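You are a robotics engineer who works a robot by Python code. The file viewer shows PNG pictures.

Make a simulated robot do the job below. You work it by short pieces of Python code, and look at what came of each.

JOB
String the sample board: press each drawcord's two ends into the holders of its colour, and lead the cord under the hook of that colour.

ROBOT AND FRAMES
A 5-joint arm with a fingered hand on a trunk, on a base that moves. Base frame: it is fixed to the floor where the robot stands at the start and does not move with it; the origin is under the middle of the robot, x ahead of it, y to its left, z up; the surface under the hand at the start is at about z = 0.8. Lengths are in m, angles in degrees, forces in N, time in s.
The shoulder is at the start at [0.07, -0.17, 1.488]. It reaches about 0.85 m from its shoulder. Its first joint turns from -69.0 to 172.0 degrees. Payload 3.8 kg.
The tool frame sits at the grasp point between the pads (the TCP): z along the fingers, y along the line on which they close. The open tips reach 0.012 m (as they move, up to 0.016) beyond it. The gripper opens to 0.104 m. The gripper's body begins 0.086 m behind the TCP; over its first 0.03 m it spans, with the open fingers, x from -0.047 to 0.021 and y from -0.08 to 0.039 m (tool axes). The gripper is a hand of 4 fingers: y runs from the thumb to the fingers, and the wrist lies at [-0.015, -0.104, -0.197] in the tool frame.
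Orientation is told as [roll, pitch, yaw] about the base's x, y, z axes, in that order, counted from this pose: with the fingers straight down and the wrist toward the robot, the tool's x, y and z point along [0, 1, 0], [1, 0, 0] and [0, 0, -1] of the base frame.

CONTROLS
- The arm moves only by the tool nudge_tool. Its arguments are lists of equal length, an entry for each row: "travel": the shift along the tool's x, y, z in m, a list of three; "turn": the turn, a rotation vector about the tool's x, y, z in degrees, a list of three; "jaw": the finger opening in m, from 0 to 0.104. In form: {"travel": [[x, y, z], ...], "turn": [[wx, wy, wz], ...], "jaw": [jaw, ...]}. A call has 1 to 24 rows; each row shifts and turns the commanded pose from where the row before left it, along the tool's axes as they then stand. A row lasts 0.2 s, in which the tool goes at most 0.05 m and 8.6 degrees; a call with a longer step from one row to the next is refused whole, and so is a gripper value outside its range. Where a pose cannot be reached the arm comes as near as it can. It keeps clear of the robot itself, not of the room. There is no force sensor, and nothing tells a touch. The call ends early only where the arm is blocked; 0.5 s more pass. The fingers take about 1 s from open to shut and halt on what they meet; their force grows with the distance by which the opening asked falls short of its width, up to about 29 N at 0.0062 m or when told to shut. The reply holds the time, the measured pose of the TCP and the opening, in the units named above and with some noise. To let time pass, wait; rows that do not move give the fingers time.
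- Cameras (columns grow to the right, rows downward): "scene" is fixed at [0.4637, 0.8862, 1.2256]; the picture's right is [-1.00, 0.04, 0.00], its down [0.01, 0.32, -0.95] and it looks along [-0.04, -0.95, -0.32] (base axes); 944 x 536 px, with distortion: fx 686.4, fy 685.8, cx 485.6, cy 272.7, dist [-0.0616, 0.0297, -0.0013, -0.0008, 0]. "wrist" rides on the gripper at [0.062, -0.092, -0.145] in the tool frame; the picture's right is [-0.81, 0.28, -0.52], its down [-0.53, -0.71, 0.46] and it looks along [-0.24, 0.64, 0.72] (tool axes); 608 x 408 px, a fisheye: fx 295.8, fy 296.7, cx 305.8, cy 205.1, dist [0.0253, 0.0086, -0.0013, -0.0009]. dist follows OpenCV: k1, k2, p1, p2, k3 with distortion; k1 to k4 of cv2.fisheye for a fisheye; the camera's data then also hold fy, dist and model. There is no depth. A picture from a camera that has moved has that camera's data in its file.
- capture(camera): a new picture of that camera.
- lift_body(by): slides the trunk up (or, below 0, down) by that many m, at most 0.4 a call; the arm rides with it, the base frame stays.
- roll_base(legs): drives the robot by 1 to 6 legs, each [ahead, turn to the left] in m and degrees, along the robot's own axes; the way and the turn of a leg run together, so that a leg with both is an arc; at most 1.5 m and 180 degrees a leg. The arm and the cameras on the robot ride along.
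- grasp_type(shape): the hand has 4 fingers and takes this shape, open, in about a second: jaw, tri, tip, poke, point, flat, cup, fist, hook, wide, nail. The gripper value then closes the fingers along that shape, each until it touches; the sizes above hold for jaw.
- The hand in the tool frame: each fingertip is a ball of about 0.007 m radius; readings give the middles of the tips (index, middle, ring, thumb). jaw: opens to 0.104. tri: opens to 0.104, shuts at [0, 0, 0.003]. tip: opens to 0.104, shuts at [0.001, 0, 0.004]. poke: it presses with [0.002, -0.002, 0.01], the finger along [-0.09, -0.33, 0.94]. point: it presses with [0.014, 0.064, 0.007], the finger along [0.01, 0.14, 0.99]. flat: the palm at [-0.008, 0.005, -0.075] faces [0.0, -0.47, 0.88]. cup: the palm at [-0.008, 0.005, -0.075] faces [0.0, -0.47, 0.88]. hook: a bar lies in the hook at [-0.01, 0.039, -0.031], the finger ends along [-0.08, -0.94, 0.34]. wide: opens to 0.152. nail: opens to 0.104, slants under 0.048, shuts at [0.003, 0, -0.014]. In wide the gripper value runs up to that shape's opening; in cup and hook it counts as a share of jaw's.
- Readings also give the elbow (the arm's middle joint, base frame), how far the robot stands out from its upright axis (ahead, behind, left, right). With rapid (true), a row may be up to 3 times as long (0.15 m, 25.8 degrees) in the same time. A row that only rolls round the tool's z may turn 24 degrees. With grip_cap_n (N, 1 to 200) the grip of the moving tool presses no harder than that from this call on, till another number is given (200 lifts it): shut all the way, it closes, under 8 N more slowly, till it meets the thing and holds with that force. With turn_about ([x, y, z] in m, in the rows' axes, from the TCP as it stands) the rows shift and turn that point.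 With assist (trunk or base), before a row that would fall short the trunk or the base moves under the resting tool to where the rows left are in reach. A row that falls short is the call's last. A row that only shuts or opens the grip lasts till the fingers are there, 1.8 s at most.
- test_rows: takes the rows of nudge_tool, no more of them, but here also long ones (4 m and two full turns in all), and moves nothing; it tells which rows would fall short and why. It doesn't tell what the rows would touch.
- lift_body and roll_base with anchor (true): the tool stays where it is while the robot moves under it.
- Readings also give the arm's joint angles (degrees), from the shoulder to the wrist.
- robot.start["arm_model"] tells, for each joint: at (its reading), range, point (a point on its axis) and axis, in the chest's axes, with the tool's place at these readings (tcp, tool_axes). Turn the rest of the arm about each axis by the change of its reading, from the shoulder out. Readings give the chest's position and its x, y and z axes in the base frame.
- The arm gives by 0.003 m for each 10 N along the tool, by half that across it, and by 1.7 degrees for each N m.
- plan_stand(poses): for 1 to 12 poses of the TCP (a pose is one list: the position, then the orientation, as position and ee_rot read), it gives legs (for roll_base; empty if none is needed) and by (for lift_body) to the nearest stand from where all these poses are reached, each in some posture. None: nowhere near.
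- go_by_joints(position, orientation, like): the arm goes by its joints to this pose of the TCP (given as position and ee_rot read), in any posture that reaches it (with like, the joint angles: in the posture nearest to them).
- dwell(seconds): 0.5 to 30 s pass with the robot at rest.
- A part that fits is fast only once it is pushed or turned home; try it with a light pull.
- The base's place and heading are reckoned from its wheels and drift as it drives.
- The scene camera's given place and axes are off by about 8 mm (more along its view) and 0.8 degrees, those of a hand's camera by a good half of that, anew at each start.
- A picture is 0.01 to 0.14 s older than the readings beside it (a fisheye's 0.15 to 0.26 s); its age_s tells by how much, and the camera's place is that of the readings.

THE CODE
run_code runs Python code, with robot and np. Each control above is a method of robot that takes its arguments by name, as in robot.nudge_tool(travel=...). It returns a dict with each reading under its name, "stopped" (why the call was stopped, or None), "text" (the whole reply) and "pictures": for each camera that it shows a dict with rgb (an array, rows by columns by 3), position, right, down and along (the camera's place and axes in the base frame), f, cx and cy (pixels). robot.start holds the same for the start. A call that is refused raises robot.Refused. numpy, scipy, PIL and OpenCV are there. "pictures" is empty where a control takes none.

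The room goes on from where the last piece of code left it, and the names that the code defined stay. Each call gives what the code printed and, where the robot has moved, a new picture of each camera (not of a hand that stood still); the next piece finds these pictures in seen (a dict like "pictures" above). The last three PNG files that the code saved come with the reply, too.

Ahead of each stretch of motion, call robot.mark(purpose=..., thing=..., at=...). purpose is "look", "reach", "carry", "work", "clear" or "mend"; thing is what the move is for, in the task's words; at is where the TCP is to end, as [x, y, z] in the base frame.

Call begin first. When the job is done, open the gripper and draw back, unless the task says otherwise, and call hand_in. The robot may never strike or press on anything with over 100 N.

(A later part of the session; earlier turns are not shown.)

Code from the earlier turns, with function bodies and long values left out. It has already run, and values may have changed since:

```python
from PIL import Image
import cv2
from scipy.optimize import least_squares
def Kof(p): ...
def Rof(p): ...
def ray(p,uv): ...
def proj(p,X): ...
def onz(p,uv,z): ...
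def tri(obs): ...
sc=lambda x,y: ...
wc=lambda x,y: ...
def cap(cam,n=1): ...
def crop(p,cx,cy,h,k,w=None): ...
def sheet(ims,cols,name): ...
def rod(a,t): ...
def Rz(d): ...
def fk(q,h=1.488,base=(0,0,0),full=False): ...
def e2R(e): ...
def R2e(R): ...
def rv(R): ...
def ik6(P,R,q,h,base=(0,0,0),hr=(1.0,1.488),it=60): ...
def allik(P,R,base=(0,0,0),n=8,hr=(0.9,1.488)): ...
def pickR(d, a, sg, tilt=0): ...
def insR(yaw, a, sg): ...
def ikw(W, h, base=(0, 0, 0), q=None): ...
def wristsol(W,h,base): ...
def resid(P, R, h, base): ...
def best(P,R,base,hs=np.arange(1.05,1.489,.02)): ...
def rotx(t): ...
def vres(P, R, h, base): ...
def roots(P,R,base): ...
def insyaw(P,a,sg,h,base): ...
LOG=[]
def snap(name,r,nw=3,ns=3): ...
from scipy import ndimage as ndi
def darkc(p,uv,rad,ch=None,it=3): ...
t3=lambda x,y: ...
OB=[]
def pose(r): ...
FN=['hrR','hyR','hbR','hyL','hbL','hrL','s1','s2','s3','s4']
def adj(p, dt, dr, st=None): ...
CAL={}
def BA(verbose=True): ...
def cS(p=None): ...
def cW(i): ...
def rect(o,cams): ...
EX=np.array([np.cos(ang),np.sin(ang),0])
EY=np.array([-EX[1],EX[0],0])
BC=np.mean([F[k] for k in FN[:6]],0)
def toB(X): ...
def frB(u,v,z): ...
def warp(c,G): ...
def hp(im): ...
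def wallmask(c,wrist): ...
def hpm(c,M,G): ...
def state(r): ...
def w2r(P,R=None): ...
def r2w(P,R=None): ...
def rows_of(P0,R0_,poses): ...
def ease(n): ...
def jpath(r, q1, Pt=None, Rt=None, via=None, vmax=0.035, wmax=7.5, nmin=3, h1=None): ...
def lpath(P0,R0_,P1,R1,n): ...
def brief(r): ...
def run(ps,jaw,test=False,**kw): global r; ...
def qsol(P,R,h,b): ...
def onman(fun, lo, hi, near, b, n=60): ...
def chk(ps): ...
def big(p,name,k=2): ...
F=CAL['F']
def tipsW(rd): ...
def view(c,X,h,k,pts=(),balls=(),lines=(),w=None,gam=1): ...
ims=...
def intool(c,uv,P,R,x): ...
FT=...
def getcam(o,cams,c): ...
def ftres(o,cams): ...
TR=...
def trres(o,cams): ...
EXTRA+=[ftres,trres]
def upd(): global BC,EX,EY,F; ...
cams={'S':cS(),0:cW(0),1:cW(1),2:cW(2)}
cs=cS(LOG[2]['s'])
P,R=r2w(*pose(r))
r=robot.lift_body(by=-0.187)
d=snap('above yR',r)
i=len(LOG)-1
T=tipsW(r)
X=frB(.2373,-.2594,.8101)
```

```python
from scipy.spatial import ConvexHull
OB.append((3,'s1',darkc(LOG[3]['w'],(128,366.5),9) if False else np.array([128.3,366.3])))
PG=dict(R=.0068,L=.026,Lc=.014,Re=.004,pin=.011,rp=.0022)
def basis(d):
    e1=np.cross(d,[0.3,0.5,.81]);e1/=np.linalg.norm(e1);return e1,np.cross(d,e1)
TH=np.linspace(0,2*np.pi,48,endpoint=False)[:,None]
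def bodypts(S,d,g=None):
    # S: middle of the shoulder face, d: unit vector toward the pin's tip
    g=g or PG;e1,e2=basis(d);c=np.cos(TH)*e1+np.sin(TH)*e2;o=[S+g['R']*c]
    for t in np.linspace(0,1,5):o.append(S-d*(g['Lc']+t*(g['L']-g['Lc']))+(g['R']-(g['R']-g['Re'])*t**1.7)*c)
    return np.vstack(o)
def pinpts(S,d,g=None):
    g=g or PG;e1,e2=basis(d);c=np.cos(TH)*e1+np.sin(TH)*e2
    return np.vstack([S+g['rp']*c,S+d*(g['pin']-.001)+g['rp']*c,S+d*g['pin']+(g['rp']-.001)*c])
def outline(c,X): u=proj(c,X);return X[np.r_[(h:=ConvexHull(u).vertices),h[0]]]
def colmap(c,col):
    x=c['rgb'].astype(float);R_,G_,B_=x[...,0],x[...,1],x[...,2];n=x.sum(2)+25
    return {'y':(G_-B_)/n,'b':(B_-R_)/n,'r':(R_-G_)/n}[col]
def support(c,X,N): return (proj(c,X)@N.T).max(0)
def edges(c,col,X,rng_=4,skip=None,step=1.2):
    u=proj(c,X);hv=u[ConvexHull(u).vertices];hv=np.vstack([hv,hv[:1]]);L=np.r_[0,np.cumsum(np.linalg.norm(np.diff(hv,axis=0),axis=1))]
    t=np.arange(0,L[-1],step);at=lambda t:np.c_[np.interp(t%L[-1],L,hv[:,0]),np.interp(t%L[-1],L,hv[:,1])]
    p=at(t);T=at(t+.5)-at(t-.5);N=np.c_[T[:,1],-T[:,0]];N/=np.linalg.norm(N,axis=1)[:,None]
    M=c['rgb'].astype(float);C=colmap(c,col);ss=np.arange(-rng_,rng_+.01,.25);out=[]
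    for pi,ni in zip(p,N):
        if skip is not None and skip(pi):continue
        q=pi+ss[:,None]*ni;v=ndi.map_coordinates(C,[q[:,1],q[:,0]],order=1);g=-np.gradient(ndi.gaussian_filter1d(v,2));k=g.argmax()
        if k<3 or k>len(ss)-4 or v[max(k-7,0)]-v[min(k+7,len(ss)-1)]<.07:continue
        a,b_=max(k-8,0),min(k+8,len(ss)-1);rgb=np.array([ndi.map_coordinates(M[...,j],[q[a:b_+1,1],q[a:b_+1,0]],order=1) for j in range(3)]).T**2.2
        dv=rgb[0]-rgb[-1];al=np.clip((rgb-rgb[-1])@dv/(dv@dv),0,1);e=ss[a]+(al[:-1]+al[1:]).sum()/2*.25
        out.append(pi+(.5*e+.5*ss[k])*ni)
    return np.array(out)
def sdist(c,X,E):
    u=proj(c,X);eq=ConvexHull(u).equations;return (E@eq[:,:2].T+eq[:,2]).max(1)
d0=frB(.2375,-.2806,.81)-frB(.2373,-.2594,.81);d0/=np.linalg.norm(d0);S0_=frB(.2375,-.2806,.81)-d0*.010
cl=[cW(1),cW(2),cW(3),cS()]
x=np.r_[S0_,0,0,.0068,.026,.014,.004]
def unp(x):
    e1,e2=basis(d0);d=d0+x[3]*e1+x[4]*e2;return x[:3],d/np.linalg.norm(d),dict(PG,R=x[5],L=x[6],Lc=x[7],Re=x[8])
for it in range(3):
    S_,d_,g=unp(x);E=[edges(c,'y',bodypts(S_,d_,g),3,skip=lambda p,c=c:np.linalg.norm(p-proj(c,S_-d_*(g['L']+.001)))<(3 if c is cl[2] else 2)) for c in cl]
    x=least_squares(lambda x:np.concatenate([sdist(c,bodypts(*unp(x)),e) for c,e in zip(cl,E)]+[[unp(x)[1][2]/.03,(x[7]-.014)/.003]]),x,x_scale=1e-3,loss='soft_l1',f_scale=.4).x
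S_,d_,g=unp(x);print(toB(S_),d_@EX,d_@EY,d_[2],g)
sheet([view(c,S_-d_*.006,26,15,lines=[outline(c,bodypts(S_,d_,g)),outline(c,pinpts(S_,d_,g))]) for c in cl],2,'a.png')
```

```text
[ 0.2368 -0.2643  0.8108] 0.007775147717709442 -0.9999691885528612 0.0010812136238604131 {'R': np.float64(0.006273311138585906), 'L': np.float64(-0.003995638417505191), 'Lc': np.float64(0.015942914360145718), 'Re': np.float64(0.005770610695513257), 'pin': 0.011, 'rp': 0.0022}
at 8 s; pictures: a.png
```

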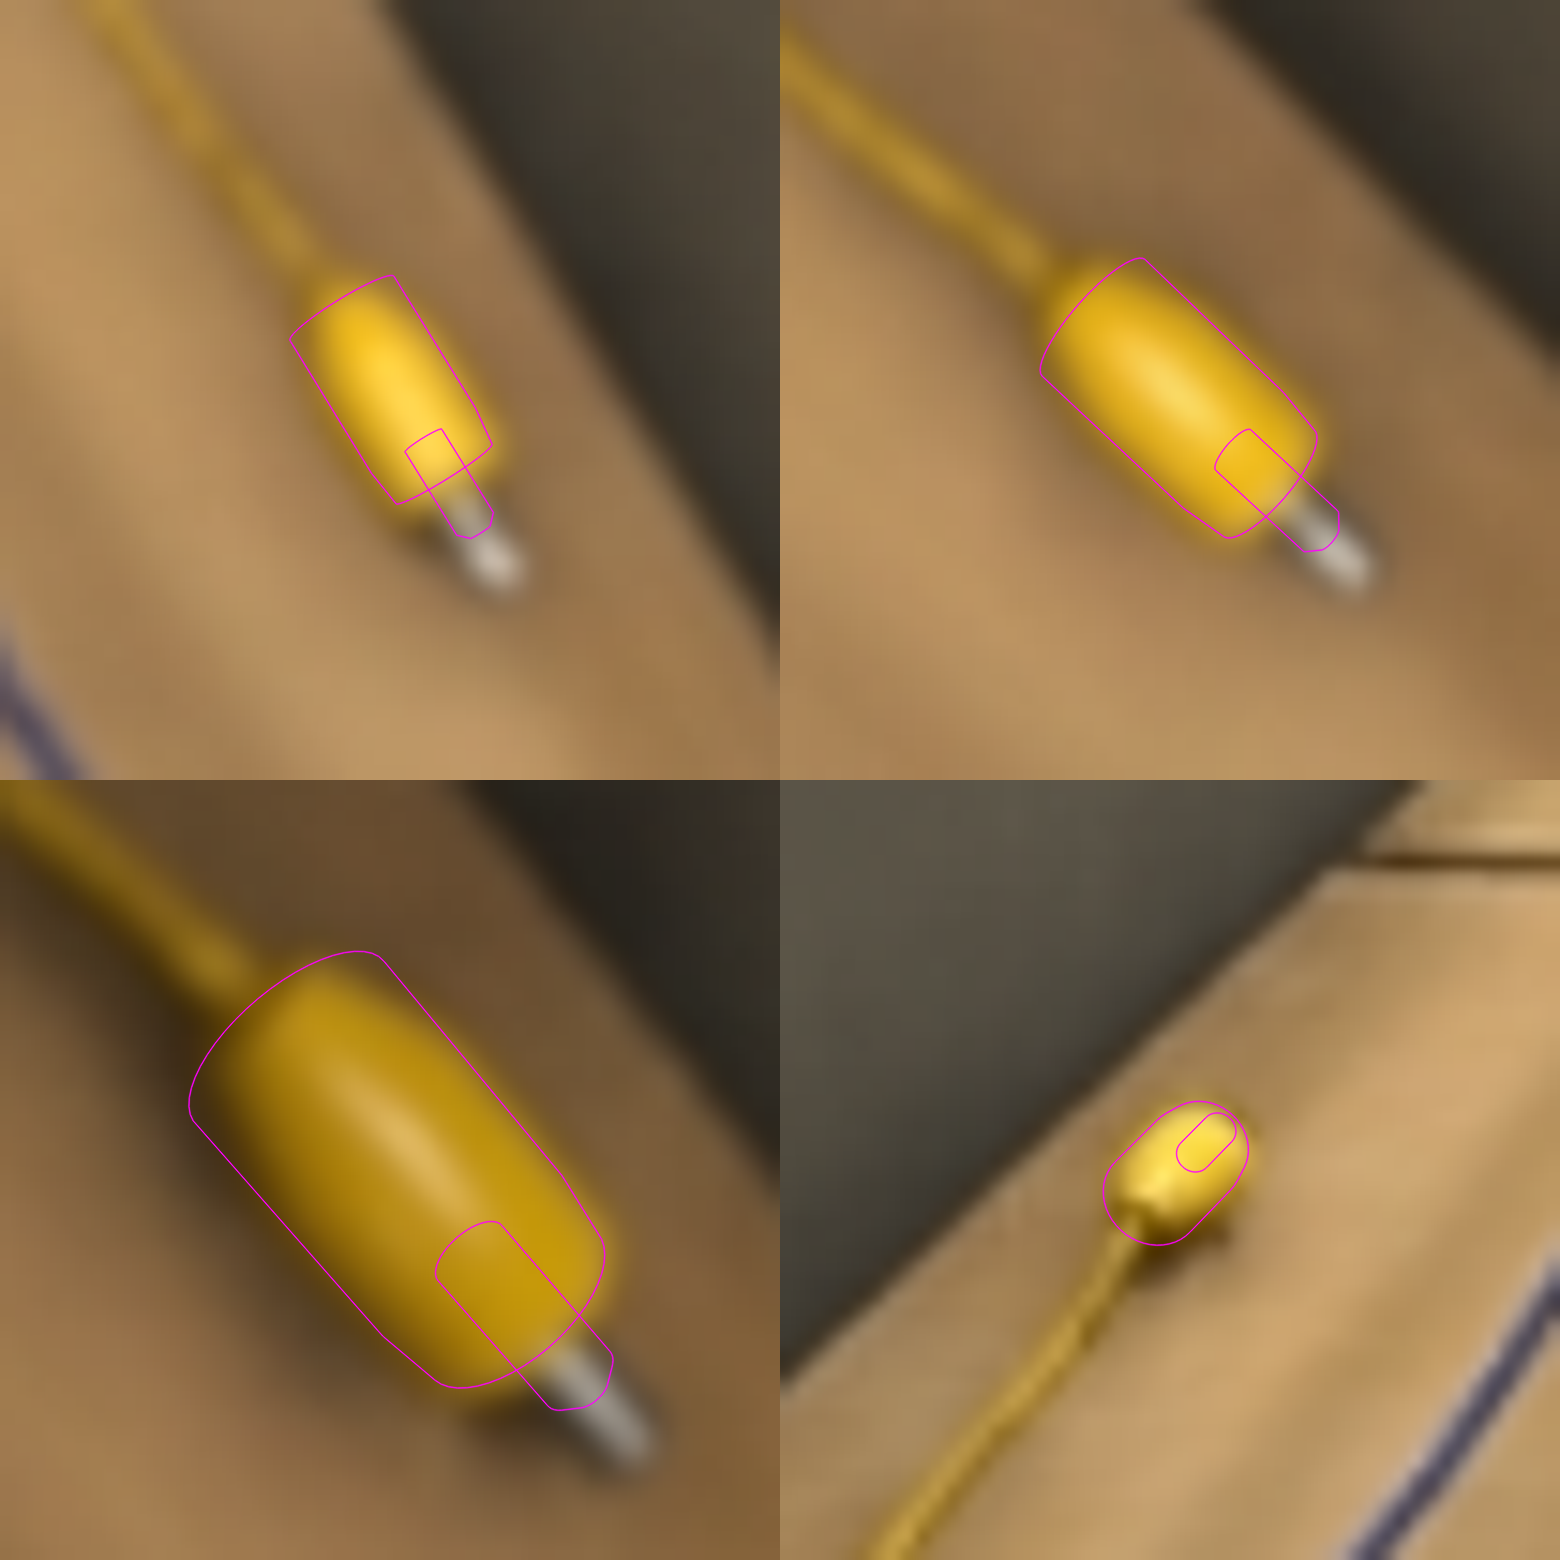

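```python
v3=view(cl[2],S_-d_*.006,26,15);TR[2].append((3,v3.inv(645,678)));TR[0].append((3,v3.inv(410,400)))
BA();upd();cl=[cW(1),cW(2),cW(3),cS()]
Xt=tri([(cW(c),u) for c,u in TR[2]]);print(toB(Xt[0]),Xt[1])
def edges(c,col,X,rng_=4,skip=None,step=1.2):
    u=proj(c,X);hv=u[ConvexHull(u).vertices];hv=np.vstack([hv,hv[:1]]);L=np.r_[0,np.cumsum(np.linalg.norm(np.diff(hv,axis=0),axis=1))]
    t=np.arange(0,L[-1],step);at=lambda t:np.c_[np.interp(t%L[-1],L,hv[:,0]),np.interp(t%L[-1],L,hv[:,1])]
    p=at(t);T=at(t+.5)-at(t-.5);N=np.c_[T[:,1],-T[:,0]];N/=np.linalg.norm(N,axis=1)[:,None]
    C=colmap(c,col);ss=np.arange(-rng_,rng_+.01,.25);out=[]
    for pi,ni in zip(p,N):
        if skip is not None and skip(pi):continue
        q=pi+ss[:,None]*ni;v=ndi.map_coordinates(C,[q[:,1],q[:,0]],order=1);g=-np.gradient(ndi.gaussian_filter1d(v,2,mode='nearest'));k=g.argmax()
        if k<2 or k>len(ss)-3 or v[max(k-7,0)]-v[min(k+7,len(ss)-1)]<.06:continue
        out.append(pi+ss[k]*ni)
    return np.array(out).reshape(-1,2)
S0_=Xt[0]-d0*.0115;x=np.r_[S0_,0,0,.007,.022,.010,.004]
for it in range(2):
    S_,d_,g=unp(x);E=[edges(c,'y',bodypts(S_,d_,g),3,skip=lambda p,c=c:np.linalg.norm(p-proj(c,S_-d_*(g['L']+.001)))<(3 if c is cl[2] else 1.5)) for c in cl]
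    x=least_squares(lambda x:np.concatenate([sdist(c,bodypts(*unp(x)),e) for c,e in zip(cl,E)]+[[unp(x)[1][2]/.03,(x[7]-.010)/.001,(x[6]-.022)/.001,(x[8]-.004)/.0005],(proj(cl[2],x[:3]+unp(x)[1]*.0115)-TR[2][3][1])*2]),x,x_scale=1e-3,loss='soft_l1',f_scale=.6).x
S_,d_,g=unp(x);print(toB(S_),d_@EX,d_@EY,d_[2],g)
g['pin']=.012
sheet([view(c,S_-d_*.006,26,15,lines=[outline(c,bodypts(S_,d_,g)),outline(c,pinpts(S_,d_,g))]) for c in cl],2,'a.png')
```

```text
cost 20.502029337624045 27 S [ 0.0057  0.0002 -0.0018 -0.0036 -0.0101  0.007 ] W [-0.0048 -0.0033  0.0019 -0.0041 -0.0023  0.001 ] sdW [0.0008 0.001  0.0011 0.0024 0.0028 0.0025] 
zh 0.8304459319125634 0.0008890078520666423 zs 0.8159589812842889 st [[ 0.     -0.     -0.    ]
 [-0.002   0.      0.0033]]
{'hrR': [0.5389, -0.2332], 'hyR': [0.4779, -0.2235], 'hbR': [0.4169, -0.2138], 'hyL': [0.5991, 0.1427], 'hbL': [0.5381, 0.1525], 'hrL': [0.4771, 0.1622], 's1': [0.5857, -0.2742], 's2': [0.3805, -0.2423], 's3': [0.6564, 0.1676], 's4': [0.4509, 0.1998]} [0.0016 0.0019]
big []
n {0: [0.1, -0.1, -0.0, -0.4, 0.0, 0.9], 1: [-0.2, 0.1, -0.0, -0.4, -2.1, 0.2], 2: [0.2, 0.0, 0.4, 0.5, 2.0, -1.3], 3: [-0.1, -0.0, -0.3, 0.0, -0.2, 0.2]}
[ 0.238  -0.2811  0.8093] [array([-0.1, -0. ]), array([-0.2,  0.2]), array([0.3, 0.1]), array([ 0. , -0.5])]
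[ 0.2376 -0.2688  0.8093] -0.05328241074706207 -0.9962797753962434 0.06773177866697834 {'R': np.float64(0.0069470815997431275), 'L': np.float64(0.021970748619292747), 'Lc': np.float64(0.011626972993599225), 'Re': np.float64(0.003986161775634007), 'pin': 0.011, 'rp': 0.0022}
at 8 s; pictures: a.png
```

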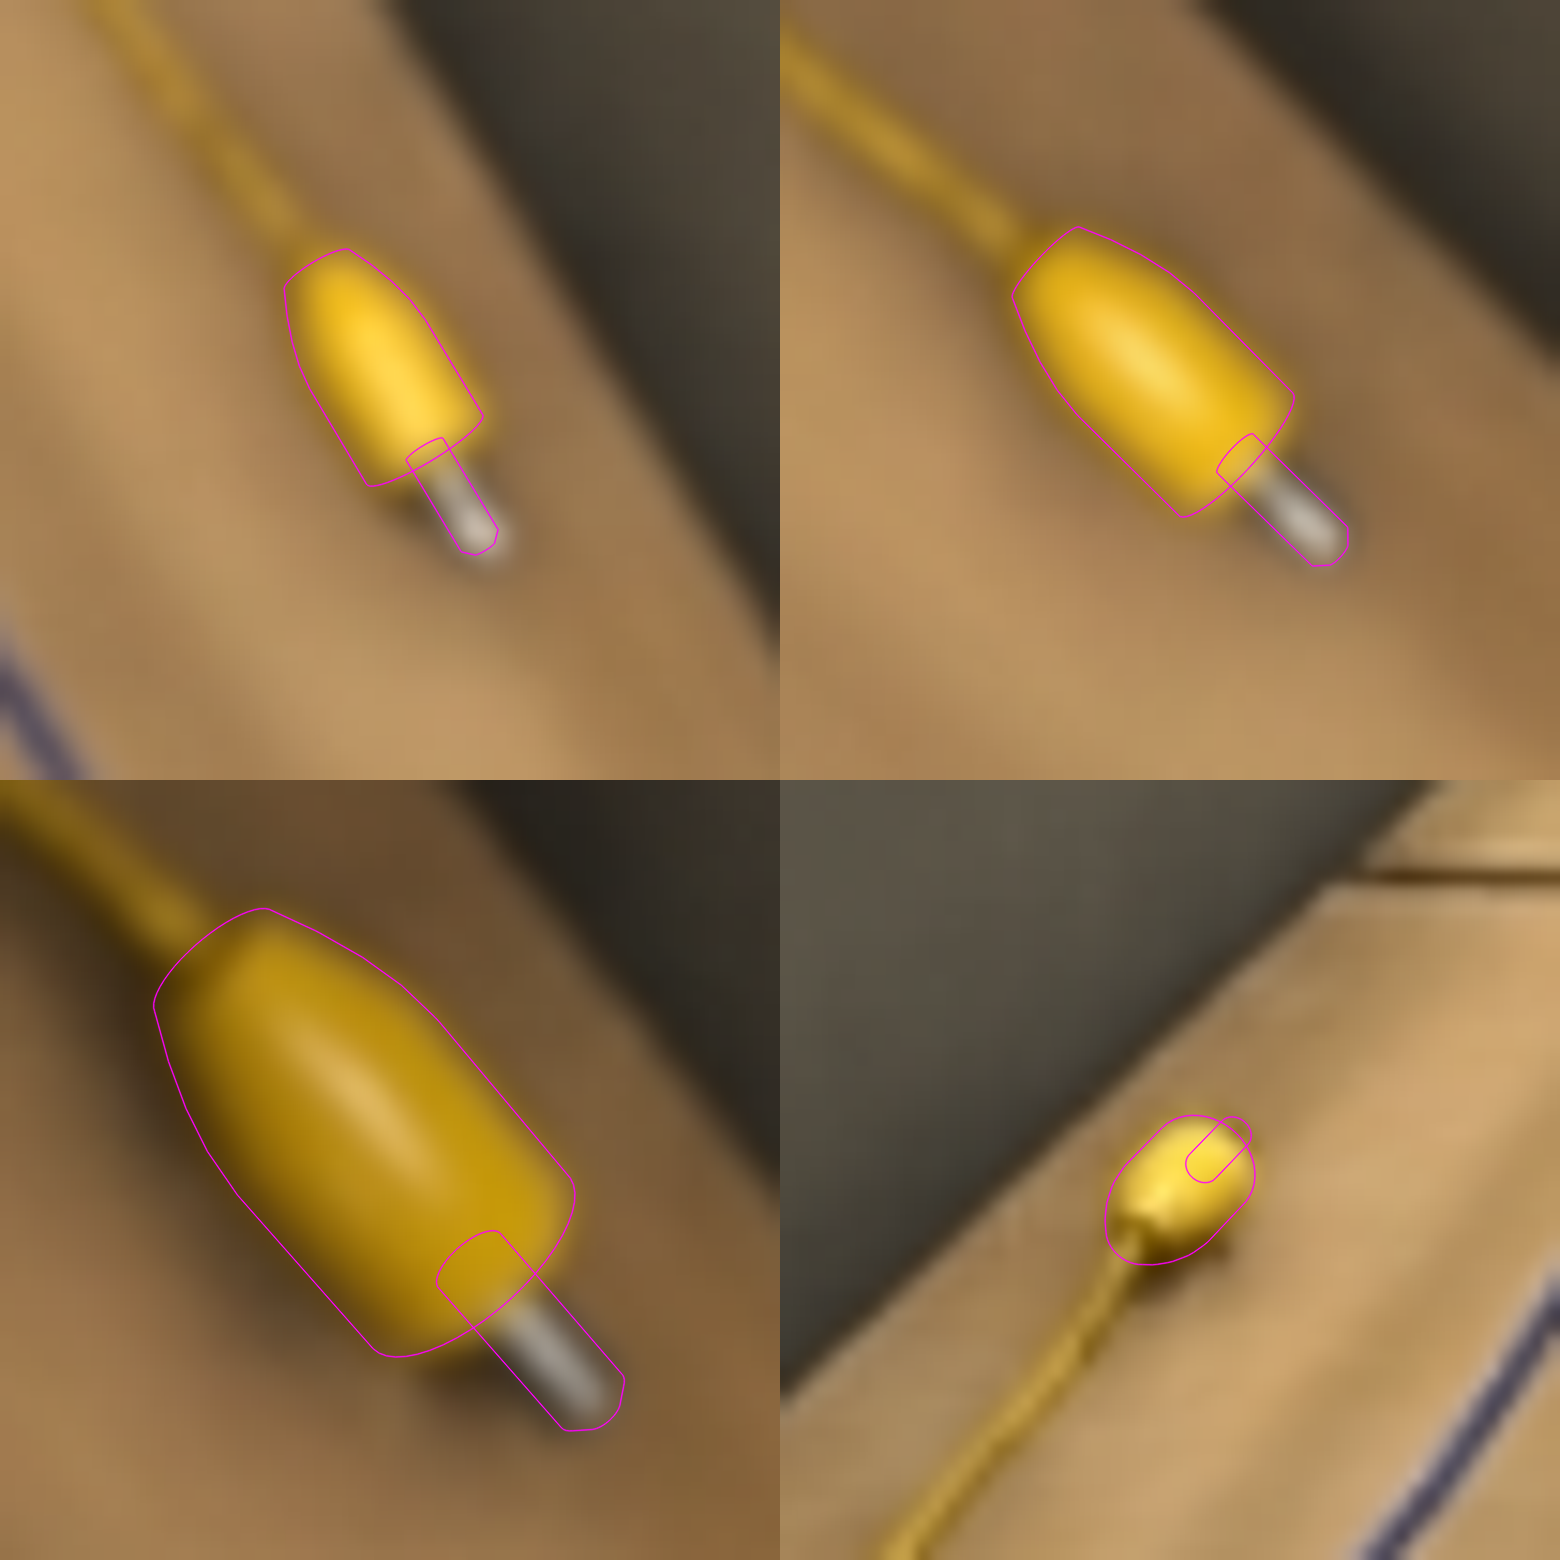

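```python
PG.update(R=.0068,L=.0215,Lc=.0115,Re=.004,pin=.012,rp=.0023)
PIN=np.array([0,0,.0035]);ZT=.8025
print('blue cord',toB(onz(cW(3),(212,298),ZT+.002)),toB(onz(cW(3),(190,280),ZT+.002)),toB(onz(cW(3),(235,318),ZT+.002)))
q,h,b=state(r);dY=-EY-.02*EX
def pinch_pose(X,R): return w2r(X-R@PIN,R)
aA,PA,RA,qA=onman(lambda a:(*pinch_pose(frB(.2243,-.2588,.8148),pickR(dY,a,-1,9)),h),55,80,68,b);print(aA,qA)
aB,PB,RB,qB=onman(lambda a:(*pinch_pose(frB(.2235,-.2588,.8099),pickR(dY,a,-1,3.5)),h),55,80,68,b);print(aB,qB)
aV,PV,RV,qV=onman(lambda a:(*pinch_pose(frB(.2225,-.260,.838),pickR(dY,a,-1,9)),h),55,80,68,b)
ps=jpath(r,qA,PA,RA,via=qV,vmax=.012,nmin=8)
HAND=np.array([[.01,.036,-.088],[.005,.0505,-.031],[0,.035,.003],[0,-.035,.003],[-.011,.041,-.02],[-.04,.036,-.07],[-.047,0,-.09],[.062,-.092,-.145],[-.015,-.104,-.197],[-.035,.035,-.022]])
chk(ps);print(len(ps))
run(ps,.042)
d=snap('astride yR',r);i=len(LOG)-1
def plugview(i,S,dv,name='a.png',hw=55,hs=32,gam=.8,extra=(),pts=()):
    L=LOG[i];T=tipsW(L['r']);o=[]
    for c,h_ in ((cW(i),hw),(cS(L['s']),hs)):
        o.append(view(c,S-dv*.004,h_,450//h_,lines=[outline(c,bodypts(S,dv)),outline(c,pinpts(S,dv))]+list(extra),balls=[(t,.007) for t in T[[0,3]]],gam=gam,pts=pts))
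    raw=[view(c,S-dv*.004,h_,450//h_,gam=gam) for c,h_ in ((cW(i),hw),(cS(L['s']),hs))]
    sheet(o+raw,2,name);return o
plugview(i,frB(.2376,-.2688,.8093),dY);print(toB(tipsW(r)))
```

```text
blue cord [ 0.1847 -0.2597  0.8045] [ 0.1832 -0.238   0.8045] [ 0.185  -0.2856  0.8045]
72.8719229612464 [ 10.2646  39.1836  68.3057 -48.8391  33.0463]
69.27353370626109 [ 15.121   37.347   63.971  -53.7337  26.074 ]
max u [0.248 0.27  0.259 0.19  0.261 0.247 0.208 0.118 0.093 0.253] 
min z [0.904 0.854 0.821 0.81  0.847 0.901 0.917 0.923 0.992 0.855]
8
t 9.8 stopped None P [ 0.6885 -0.3266  0.8169] B [ 0.2228 -0.2569  0.8169] e [-16.8, -9.1, -10.6] w 0.0432 q [ 10.2  39.   68.3 -48.8  33.4] h 1.302
["joints allow a turn about the tool's z of: [0.0, 0.0]"]
  err mm [-0.9  1.  -1.2] deg [ 0.3  -0.16 -0.15]
[[ 0.2518 -0.2591  0.8175]
 [ 0.211  -0.2517  0.8627]
 [ 0.2067 -0.2638  0.8762]
 [ 0.1956 -0.2569  0.8094]]
at 10 s; pictures: scene, wrist, a.png
```

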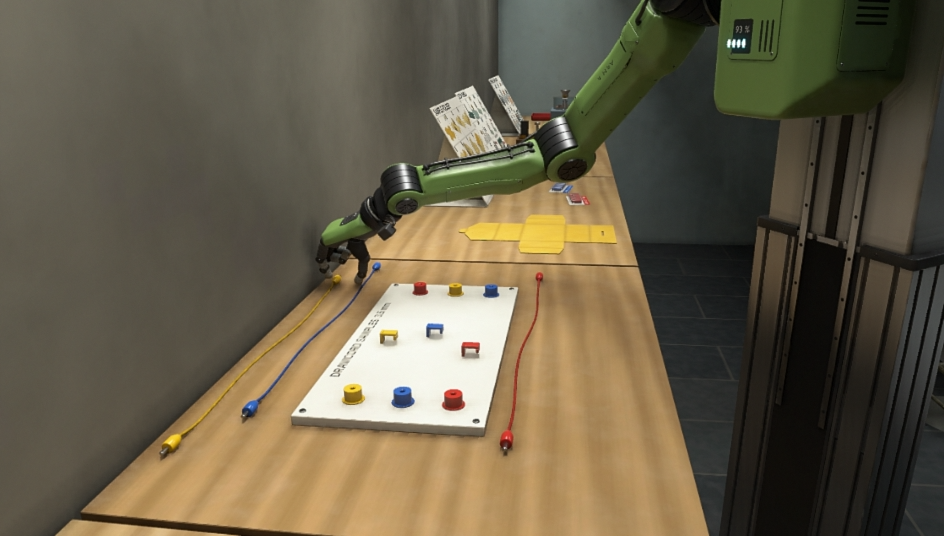

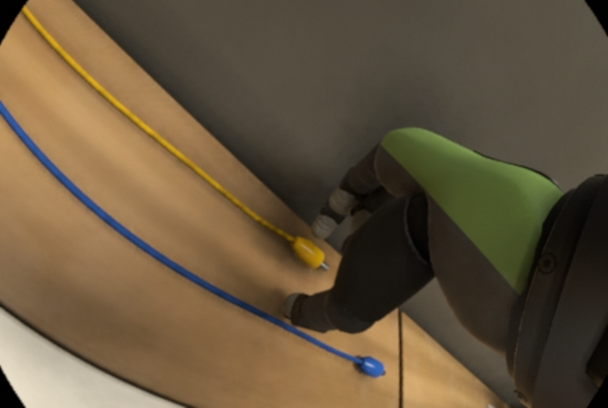

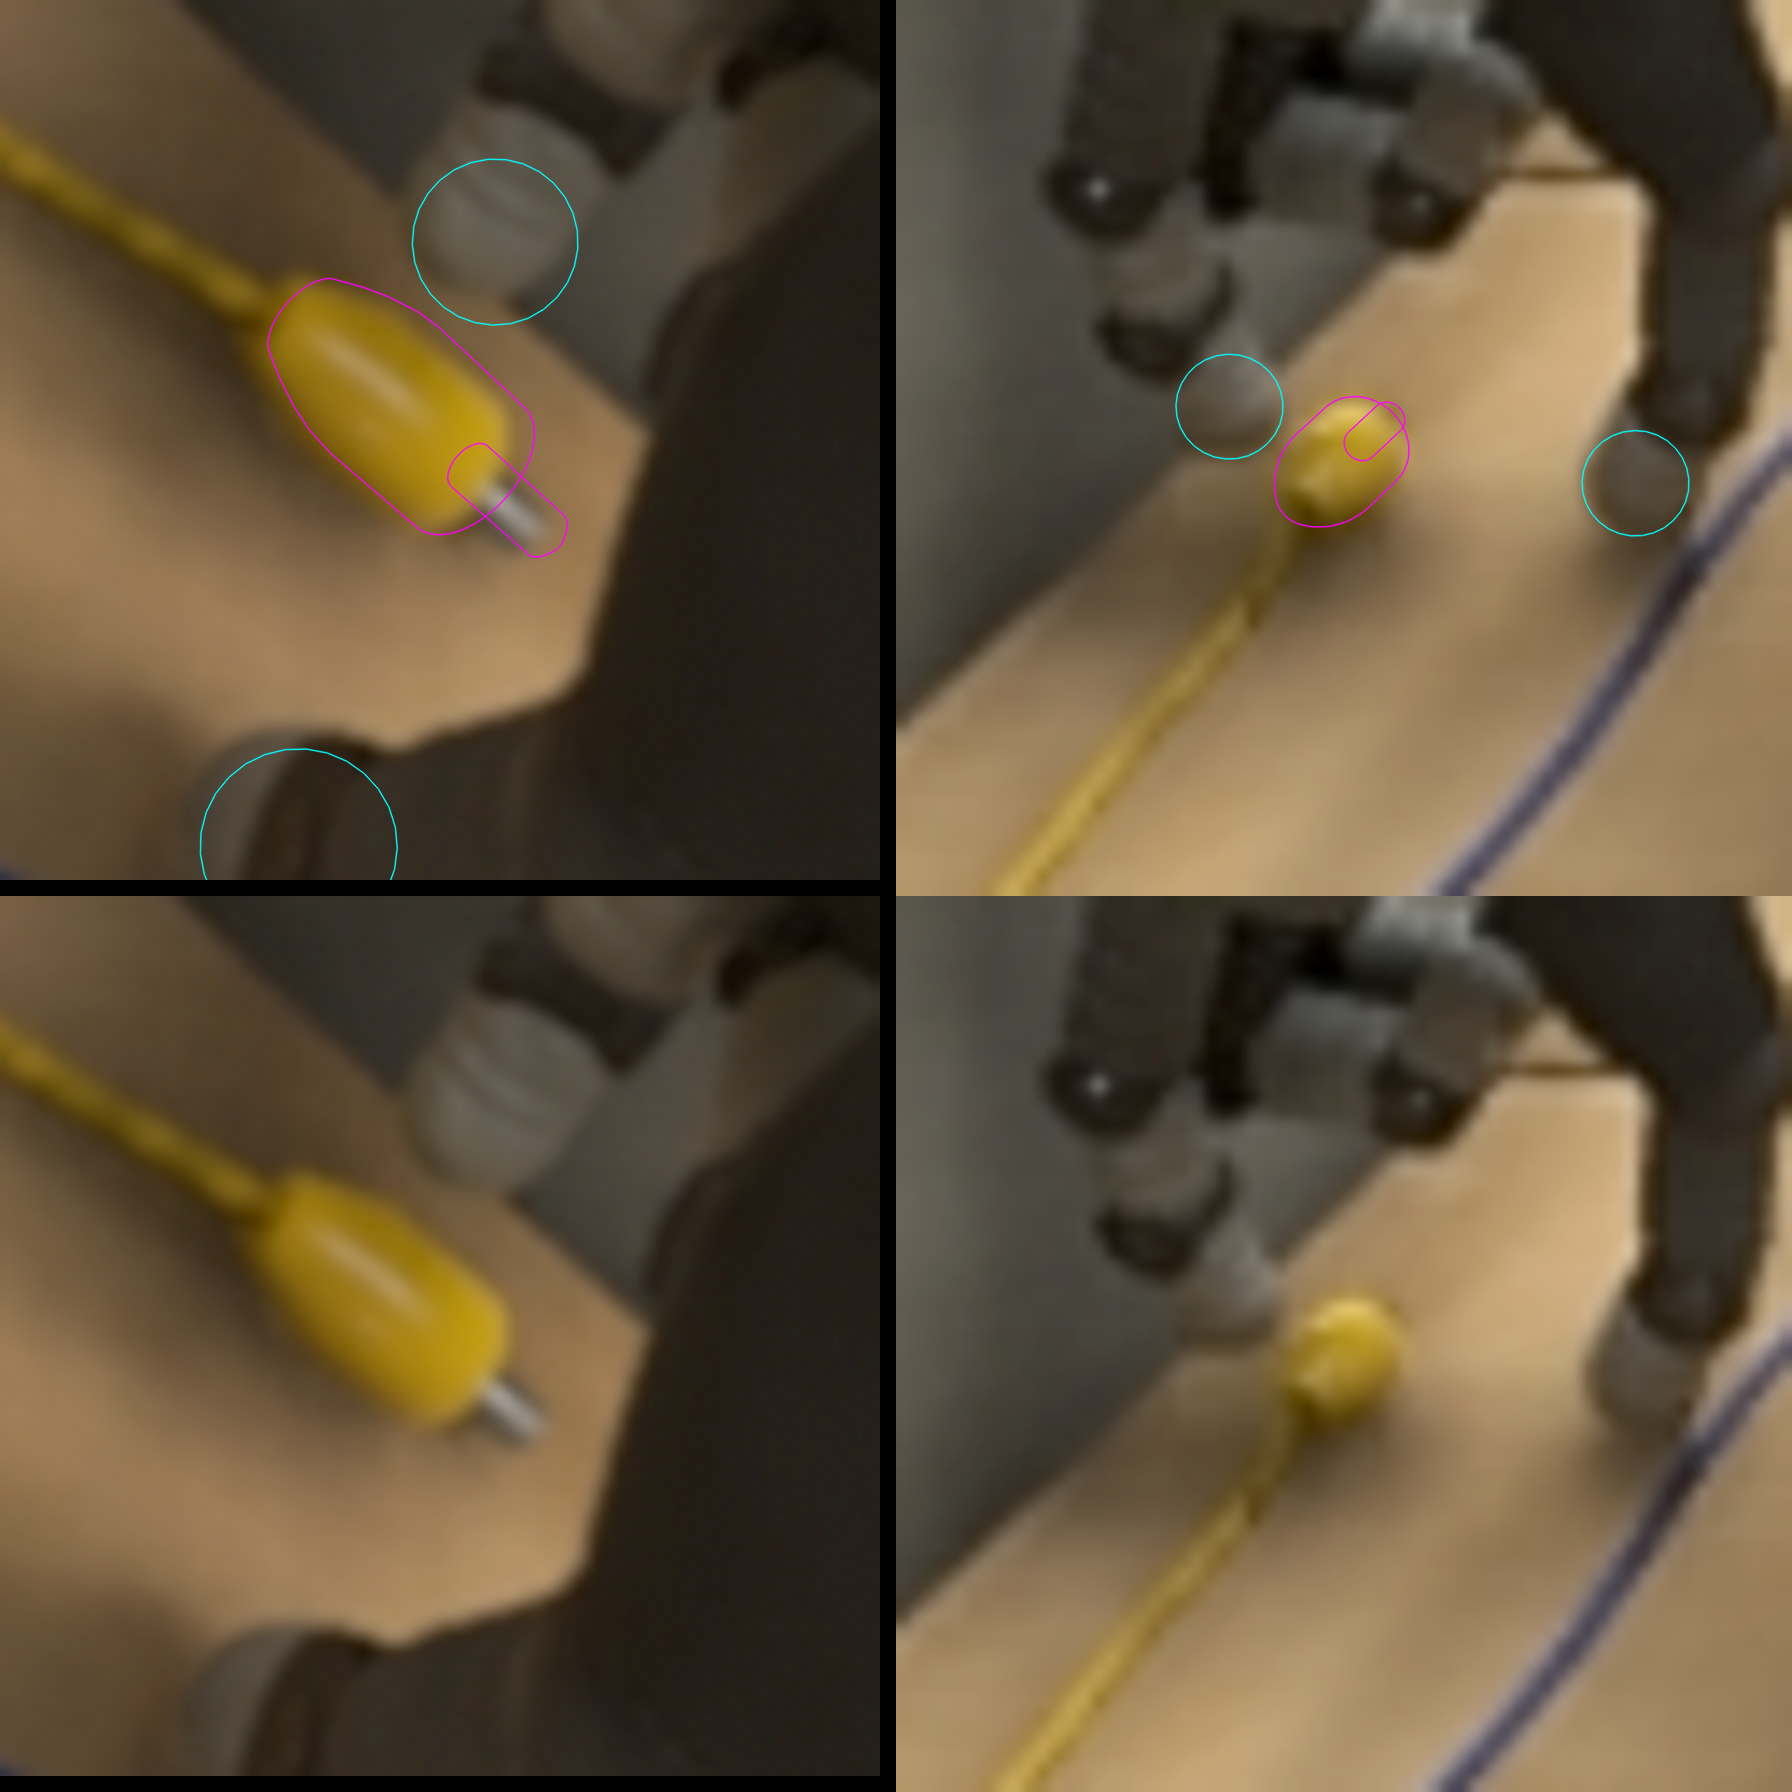

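```python
def rel(ps,Pfrom,Rfrom):
    # re-base a path planned from (Pfrom,Rfrom) onto the present reading
    P0,R0_=pose(r);D=R0_@Rfrom.T
    return [(P0+D@(P-Pfrom),D@R) for P,R in ps]
ps=rel(lpath(PA,RA,PB+.0008*EY,RB,4),PA,RA);ps+=[ps[-1]]*4
run(ps,[.038,.032,.026,.020,.016,.012,.008,.004]);print(r['fingertips'])
d=snap('pinched yR',r);i=len(LOG)-1
P,R=r2w(*pose(r));X=P+R@PIN
plugview(i,X+dY*.010,dY);print(toB(tipsW(r)))
```

```text
t 12.3 stopped None P [ 0.6892 -0.3256  0.811 ] B [ 0.2233 -0.2558  0.811 ] e [-20.4, -3.6, -10.3] w 0.0122 q [ 15.1  37.1  63.9 -53.4  26.3] h 1.3019
["joints allow a turn about the tool's z of: [0.0, 0.0]"]
  err mm [ 1.  -0.1 -1. ] deg [ 0.   -0.    0.27]
[[0.0005, 0.0114, 0.0034], [-0.0087, -0.0041, -0.0508], [-0.0239, -0.0065, -0.059], [0.0005, -0.0117, 0.0015]]
[[ 0.2349 -0.2567  0.8084]
 [ 0.2162 -0.2461  0.8613]
 [ 0.2128 -0.2574  0.8741]
 [ 0.2117 -0.2556  0.8087]]
at 12 s; pictures: scene, wrist, a.png
```

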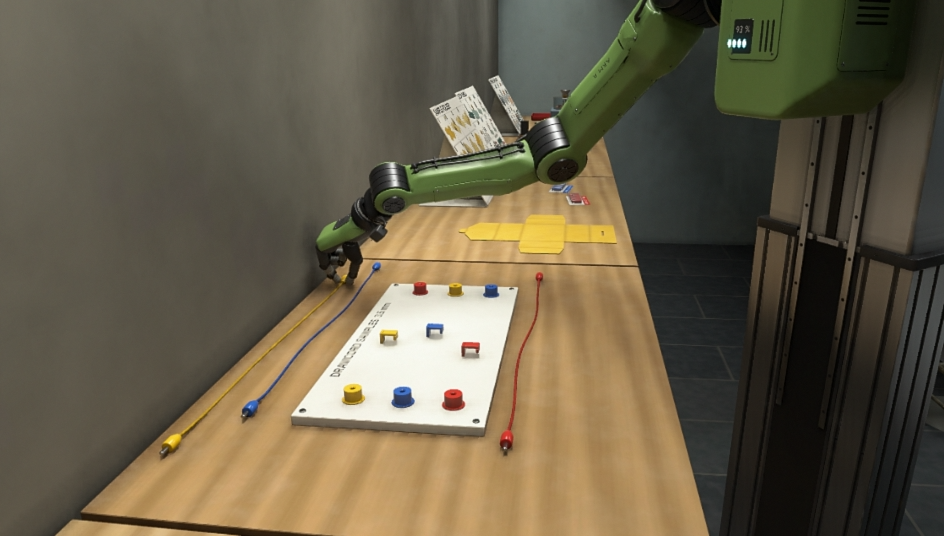

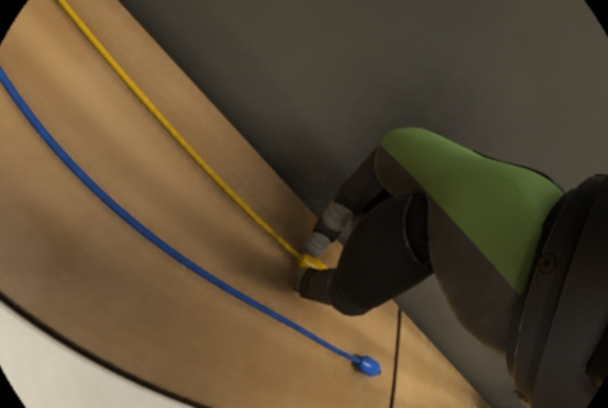

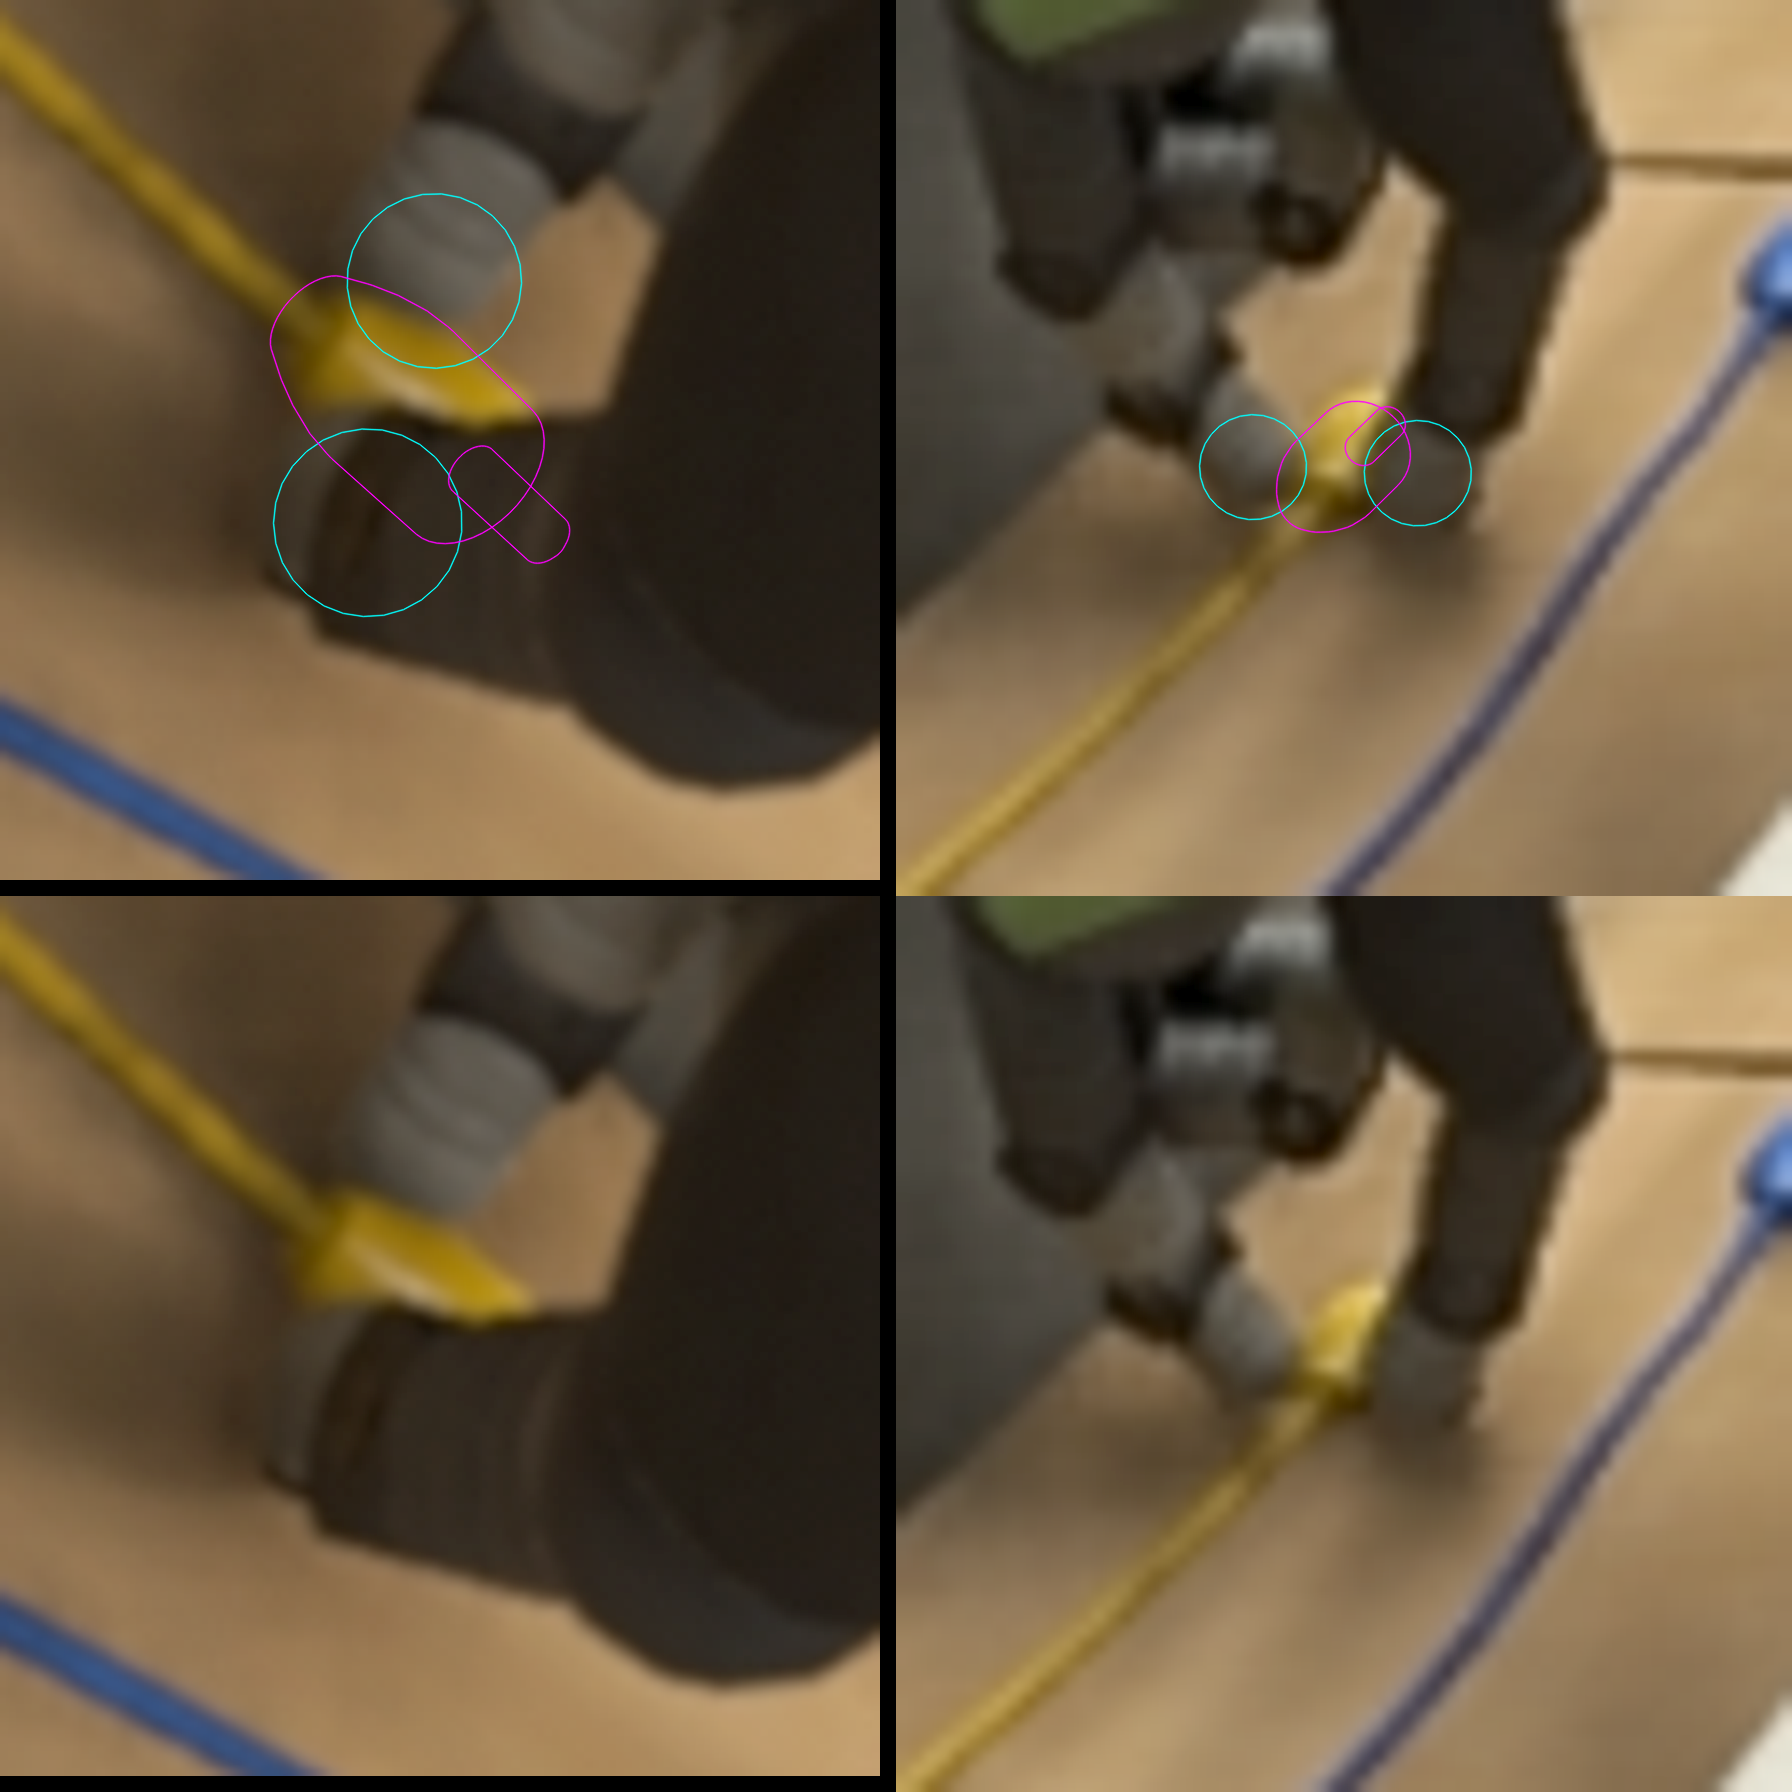

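```python
q,h,b=state(r)
def ins_pose(tipW,tipT,dT,yaw):
    # tool pose with the plug (tip tipT, axis dT in the tool) upright, its tip at tipW, the fingers heading `yaw`
    zt=np.array([0,0,1.]);hz=zt-dT*(zt@dT);hz/=np.linalg.norm(hz)
    A=np.array([dT,hz,np.cross(dT,hz)]).T;dd=np.array([np.cos(np.radians(yaw)),np.sin(np.radians(yaw)),0]);dn=np.array([0,0,-1.])
    R=np.array([dn,dd,np.cross(dn,dd)]).T@A.T
    return w2r(tipW-R@tipT,R)
P,R=r2w(*pose(r));dT=R.T@dY;dT[1]=0;dT/=np.linalg.norm(dT);tipT=PIN+dT*.024;print(dT)
yw,PH,RH,qH=onman(lambda y:(*ins_pose(F['hyR']+[0,0,.014],tipT,dT,y),h),30,140,80,b);print(yw,qH)
def qvia(qa,qb,lift,h,b,shift=(0,0,0)):
    qm=(qa+qb)/2;p,R,pts,ax=fk(qm,h,b,True);pa=fk(qa,h,b)[0];pb=fk(qb,h,b)[0]
    want=(pa+pb)/2+np.array([0,0,lift])+shift;W=pts[3]+want-p
    for k in range(6):
        o=wristsol(W,h,b)[0];qq=np.r_[o,qm[3:]]
        f=least_squares(lambda x:rv(fk(np.r_[o,x],h,b)[1]@R.T),qm[3:]);qq=np.r_[o,f.x];W=W+want-fk(qq,h,b)[0]
    return qq
qm=qvia(q,qH,.055,h,b,shift=-.01*EX);print(qm)
ps=jpath(r,qH,PH,RH,via=qm,vmax=.03,wmax=7);chk(ps)
for P,R in ps:
    Pw,Rw=r2w(P,R);print(toB(Pw+Rw@tipT).round(3),(Rw@dT).round(2),round(np.linalg.norm(Pw-frB(.2396,.29,.81)),3))
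run(ps,.004,test=True);
```

```text
[-0.9373  0.      0.3485]
87.07443717219817 [-35.3401  54.731   76.1033  42.8362 121.2857]
Traceback (most recent call last):
  File "code26", line 18, in <module>
    qm=qvia(q,qH,.055,h,b,shift=-.01*EX);print(qm)
  File "code26", line 15, in qvia
    o=wristsol(W,h,b)[0];qq=np.r_[o,qm[3:]]
      ~~~~~~~~~~~~~~~^^^
IndexError: list index out of range
at 12 s; pictures: none, as the robot has not moved
```

```python
qm=(q+qH)/2;print(q,h,b,fk(qm,h,b,True)[0],fk(qm,h,b,True)[2][3],wristsol(fk(qm,h,b,True)[2][3],h,b),fk(q,h,b)[0],fk(qH,h,b)[0])
def qvia(qa,qb,lift,h,b,shift=(0,0,0),want=None):
    qm=(qa+qb)/2;p,R=fk(qm,h,b);pa=fk(qa,h,b)[0];pb=fk(qb,h,b)[0]
    if want is None:want=(pa+pb)/2+np.array([0,0,lift])+shift
    f=lambda x:np.r_[(fk(x,h,b)[0]-want)*1000,np.degrees(rv(fk(x,h,b)[1]@R.T))*.1,(x-qm)*.1]
    return least_squares(f,qm).x
qm=qvia(q,qH,.055,h,b,shift=-.01*EX);print(qm)
ps=jpath(r,qH,PH,RH,via=qm,vmax=.03,wmax=7);chk(ps)
for P,R in ps:
    Pw,Rw=r2w(P,R);print(toB(Pw+Rw@tipT).round(3),(Rw@dT).round(2),round(np.linalg.norm(Pw-frB(.2396,.29,.81)),3))
run(ps,.004,test=True);
```

```text
[ 15.1  37.1  63.9 -53.4  26.3] 1.3019 (-9.999999999999994e-05, 0.0012000000000000001, np.float64(23.804247492089843)) [ 0.6541 -0.3017  0.8099] [ 0.4719 -0.3404  0.9338] [(np.float64(-10.1277712761337), np.float64(45.93274729663344), np.float64(70.00087618542705))] [ 0.6886 -0.3244  0.8114] [ 0.479  -0.2285  0.8697]
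[-32.7397  69.3739  78.7446  26.7947  91.5672]
max u [0.255 0.279 0.275 0.21  0.272 0.254 0.216 0.125 0.104 0.265] 
min z [0.897 0.847 0.815 0.808 0.841 0.857 0.857 0.919 0.924 0.845]
[ 0.227 -0.292  0.811] [-0.17 -0.99 -0.01] 0.557
[ 0.231 -0.305  0.815] [-0.16 -0.99 -0.02] 0.57
[ 0.236 -0.317  0.821] [-0.14 -0.99 -0.03] 0.582
[ 0.24  -0.328  0.829] [-0.11 -0.99 -0.05] 0.593
[ 0.244 -0.335  0.838] [-0.07 -0.99 -0.07] 0.601
[ 0.246 -0.338  0.847] [-0.01 -0.99 -0.11] 0.606
[ 0.245 -0.337  0.856] [ 0.06 -0.99 -0.14] 0.605
[ 0.241 -0.33   0.864] [ 0.14 -0.97 -0.19] 0.601
[ 0.233 -0.319  0.87 ] [ 0.22 -0.94 -0.25] 0.592
[ 0.221 -0.306  0.874] [ 0.3  -0.9  -0.31] 0.582
[ 0.204 -0.29   0.876] [ 0.36 -0.85 -0.39] 0.57
[ 0.185 -0.274  0.877] [ 0.41 -0.78 -0.47] 0.558
[ 0.162 -0.259  0.877] [ 0.43 -0.71 -0.55] 0.549
[ 0.138 -0.246  0.876] [ 0.44 -0.64 -0.63] 0.543
[ 0.114 -0.234  0.875] [ 0.43 -0.56 -0.71] 0.539
[ 0.092 -0.225  0.875] [ 0.4  -0.49 -0.78] 0.539
[ 0.071 -0.218  0.875] [ 0.35 -0.43 -0.83] 0.54
[ 0.053 -0.213  0.875] [ 0.31 -0.37 -0.88] 0.542
[ 0.037 -0.209  0.875] [ 0.26 -0.31 -0.91] 0.545
[ 0.025 -0.207  0.874] [ 0.21 -0.27 -0.94] 0.548
[ 0.015 -0.204  0.873] [ 0.17 -0.22 -0.96] 0.55
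[ 0.008 -0.203  0.871] [ 0.13 -0.19 -0.97] 0.552
[ 0.003 -0.201  0.869] [ 0.1  -0.15 -0.98] 0.552
[-0.    -0.2    0.866] [ 0.08 -0.12 -0.99] 0.552
[-0.002 -0.198  0.862] [ 0.05 -0.09 -0.99] 0.551
[-0.002 -0.197  0.858] [ 0.04 -0.07 -1.  ] 0.55
[-0.002 -0.195  0.855] [ 0.02 -0.05 -1.  ] 0.548
[-0.002 -0.193  0.851] [ 0.01 -0.03 -1.  ] 0.547
[-0.001 -0.192  0.847] [ 0.01 -0.01 -1.  ] 0.545
[-0.    -0.19   0.844] [-0. -0. -1.] 0.543
would fall short: row 15 (row 15: the arm can't take that pose from this posture; short by 0.027 m and 6.0 degrees; no clear posture reaches the last pose from here; with assist the robot looks for a place from which the rows are in reach)
fingertips at the last pose, as now bent (base frame): [[0.487, -0.23, 0.892], [0.477, -0.284, 0.907], [0.476, -0.299, 0.897], [0.464, -0.234, 0.89]]
at 12 s; pictures: scene, wrist
```

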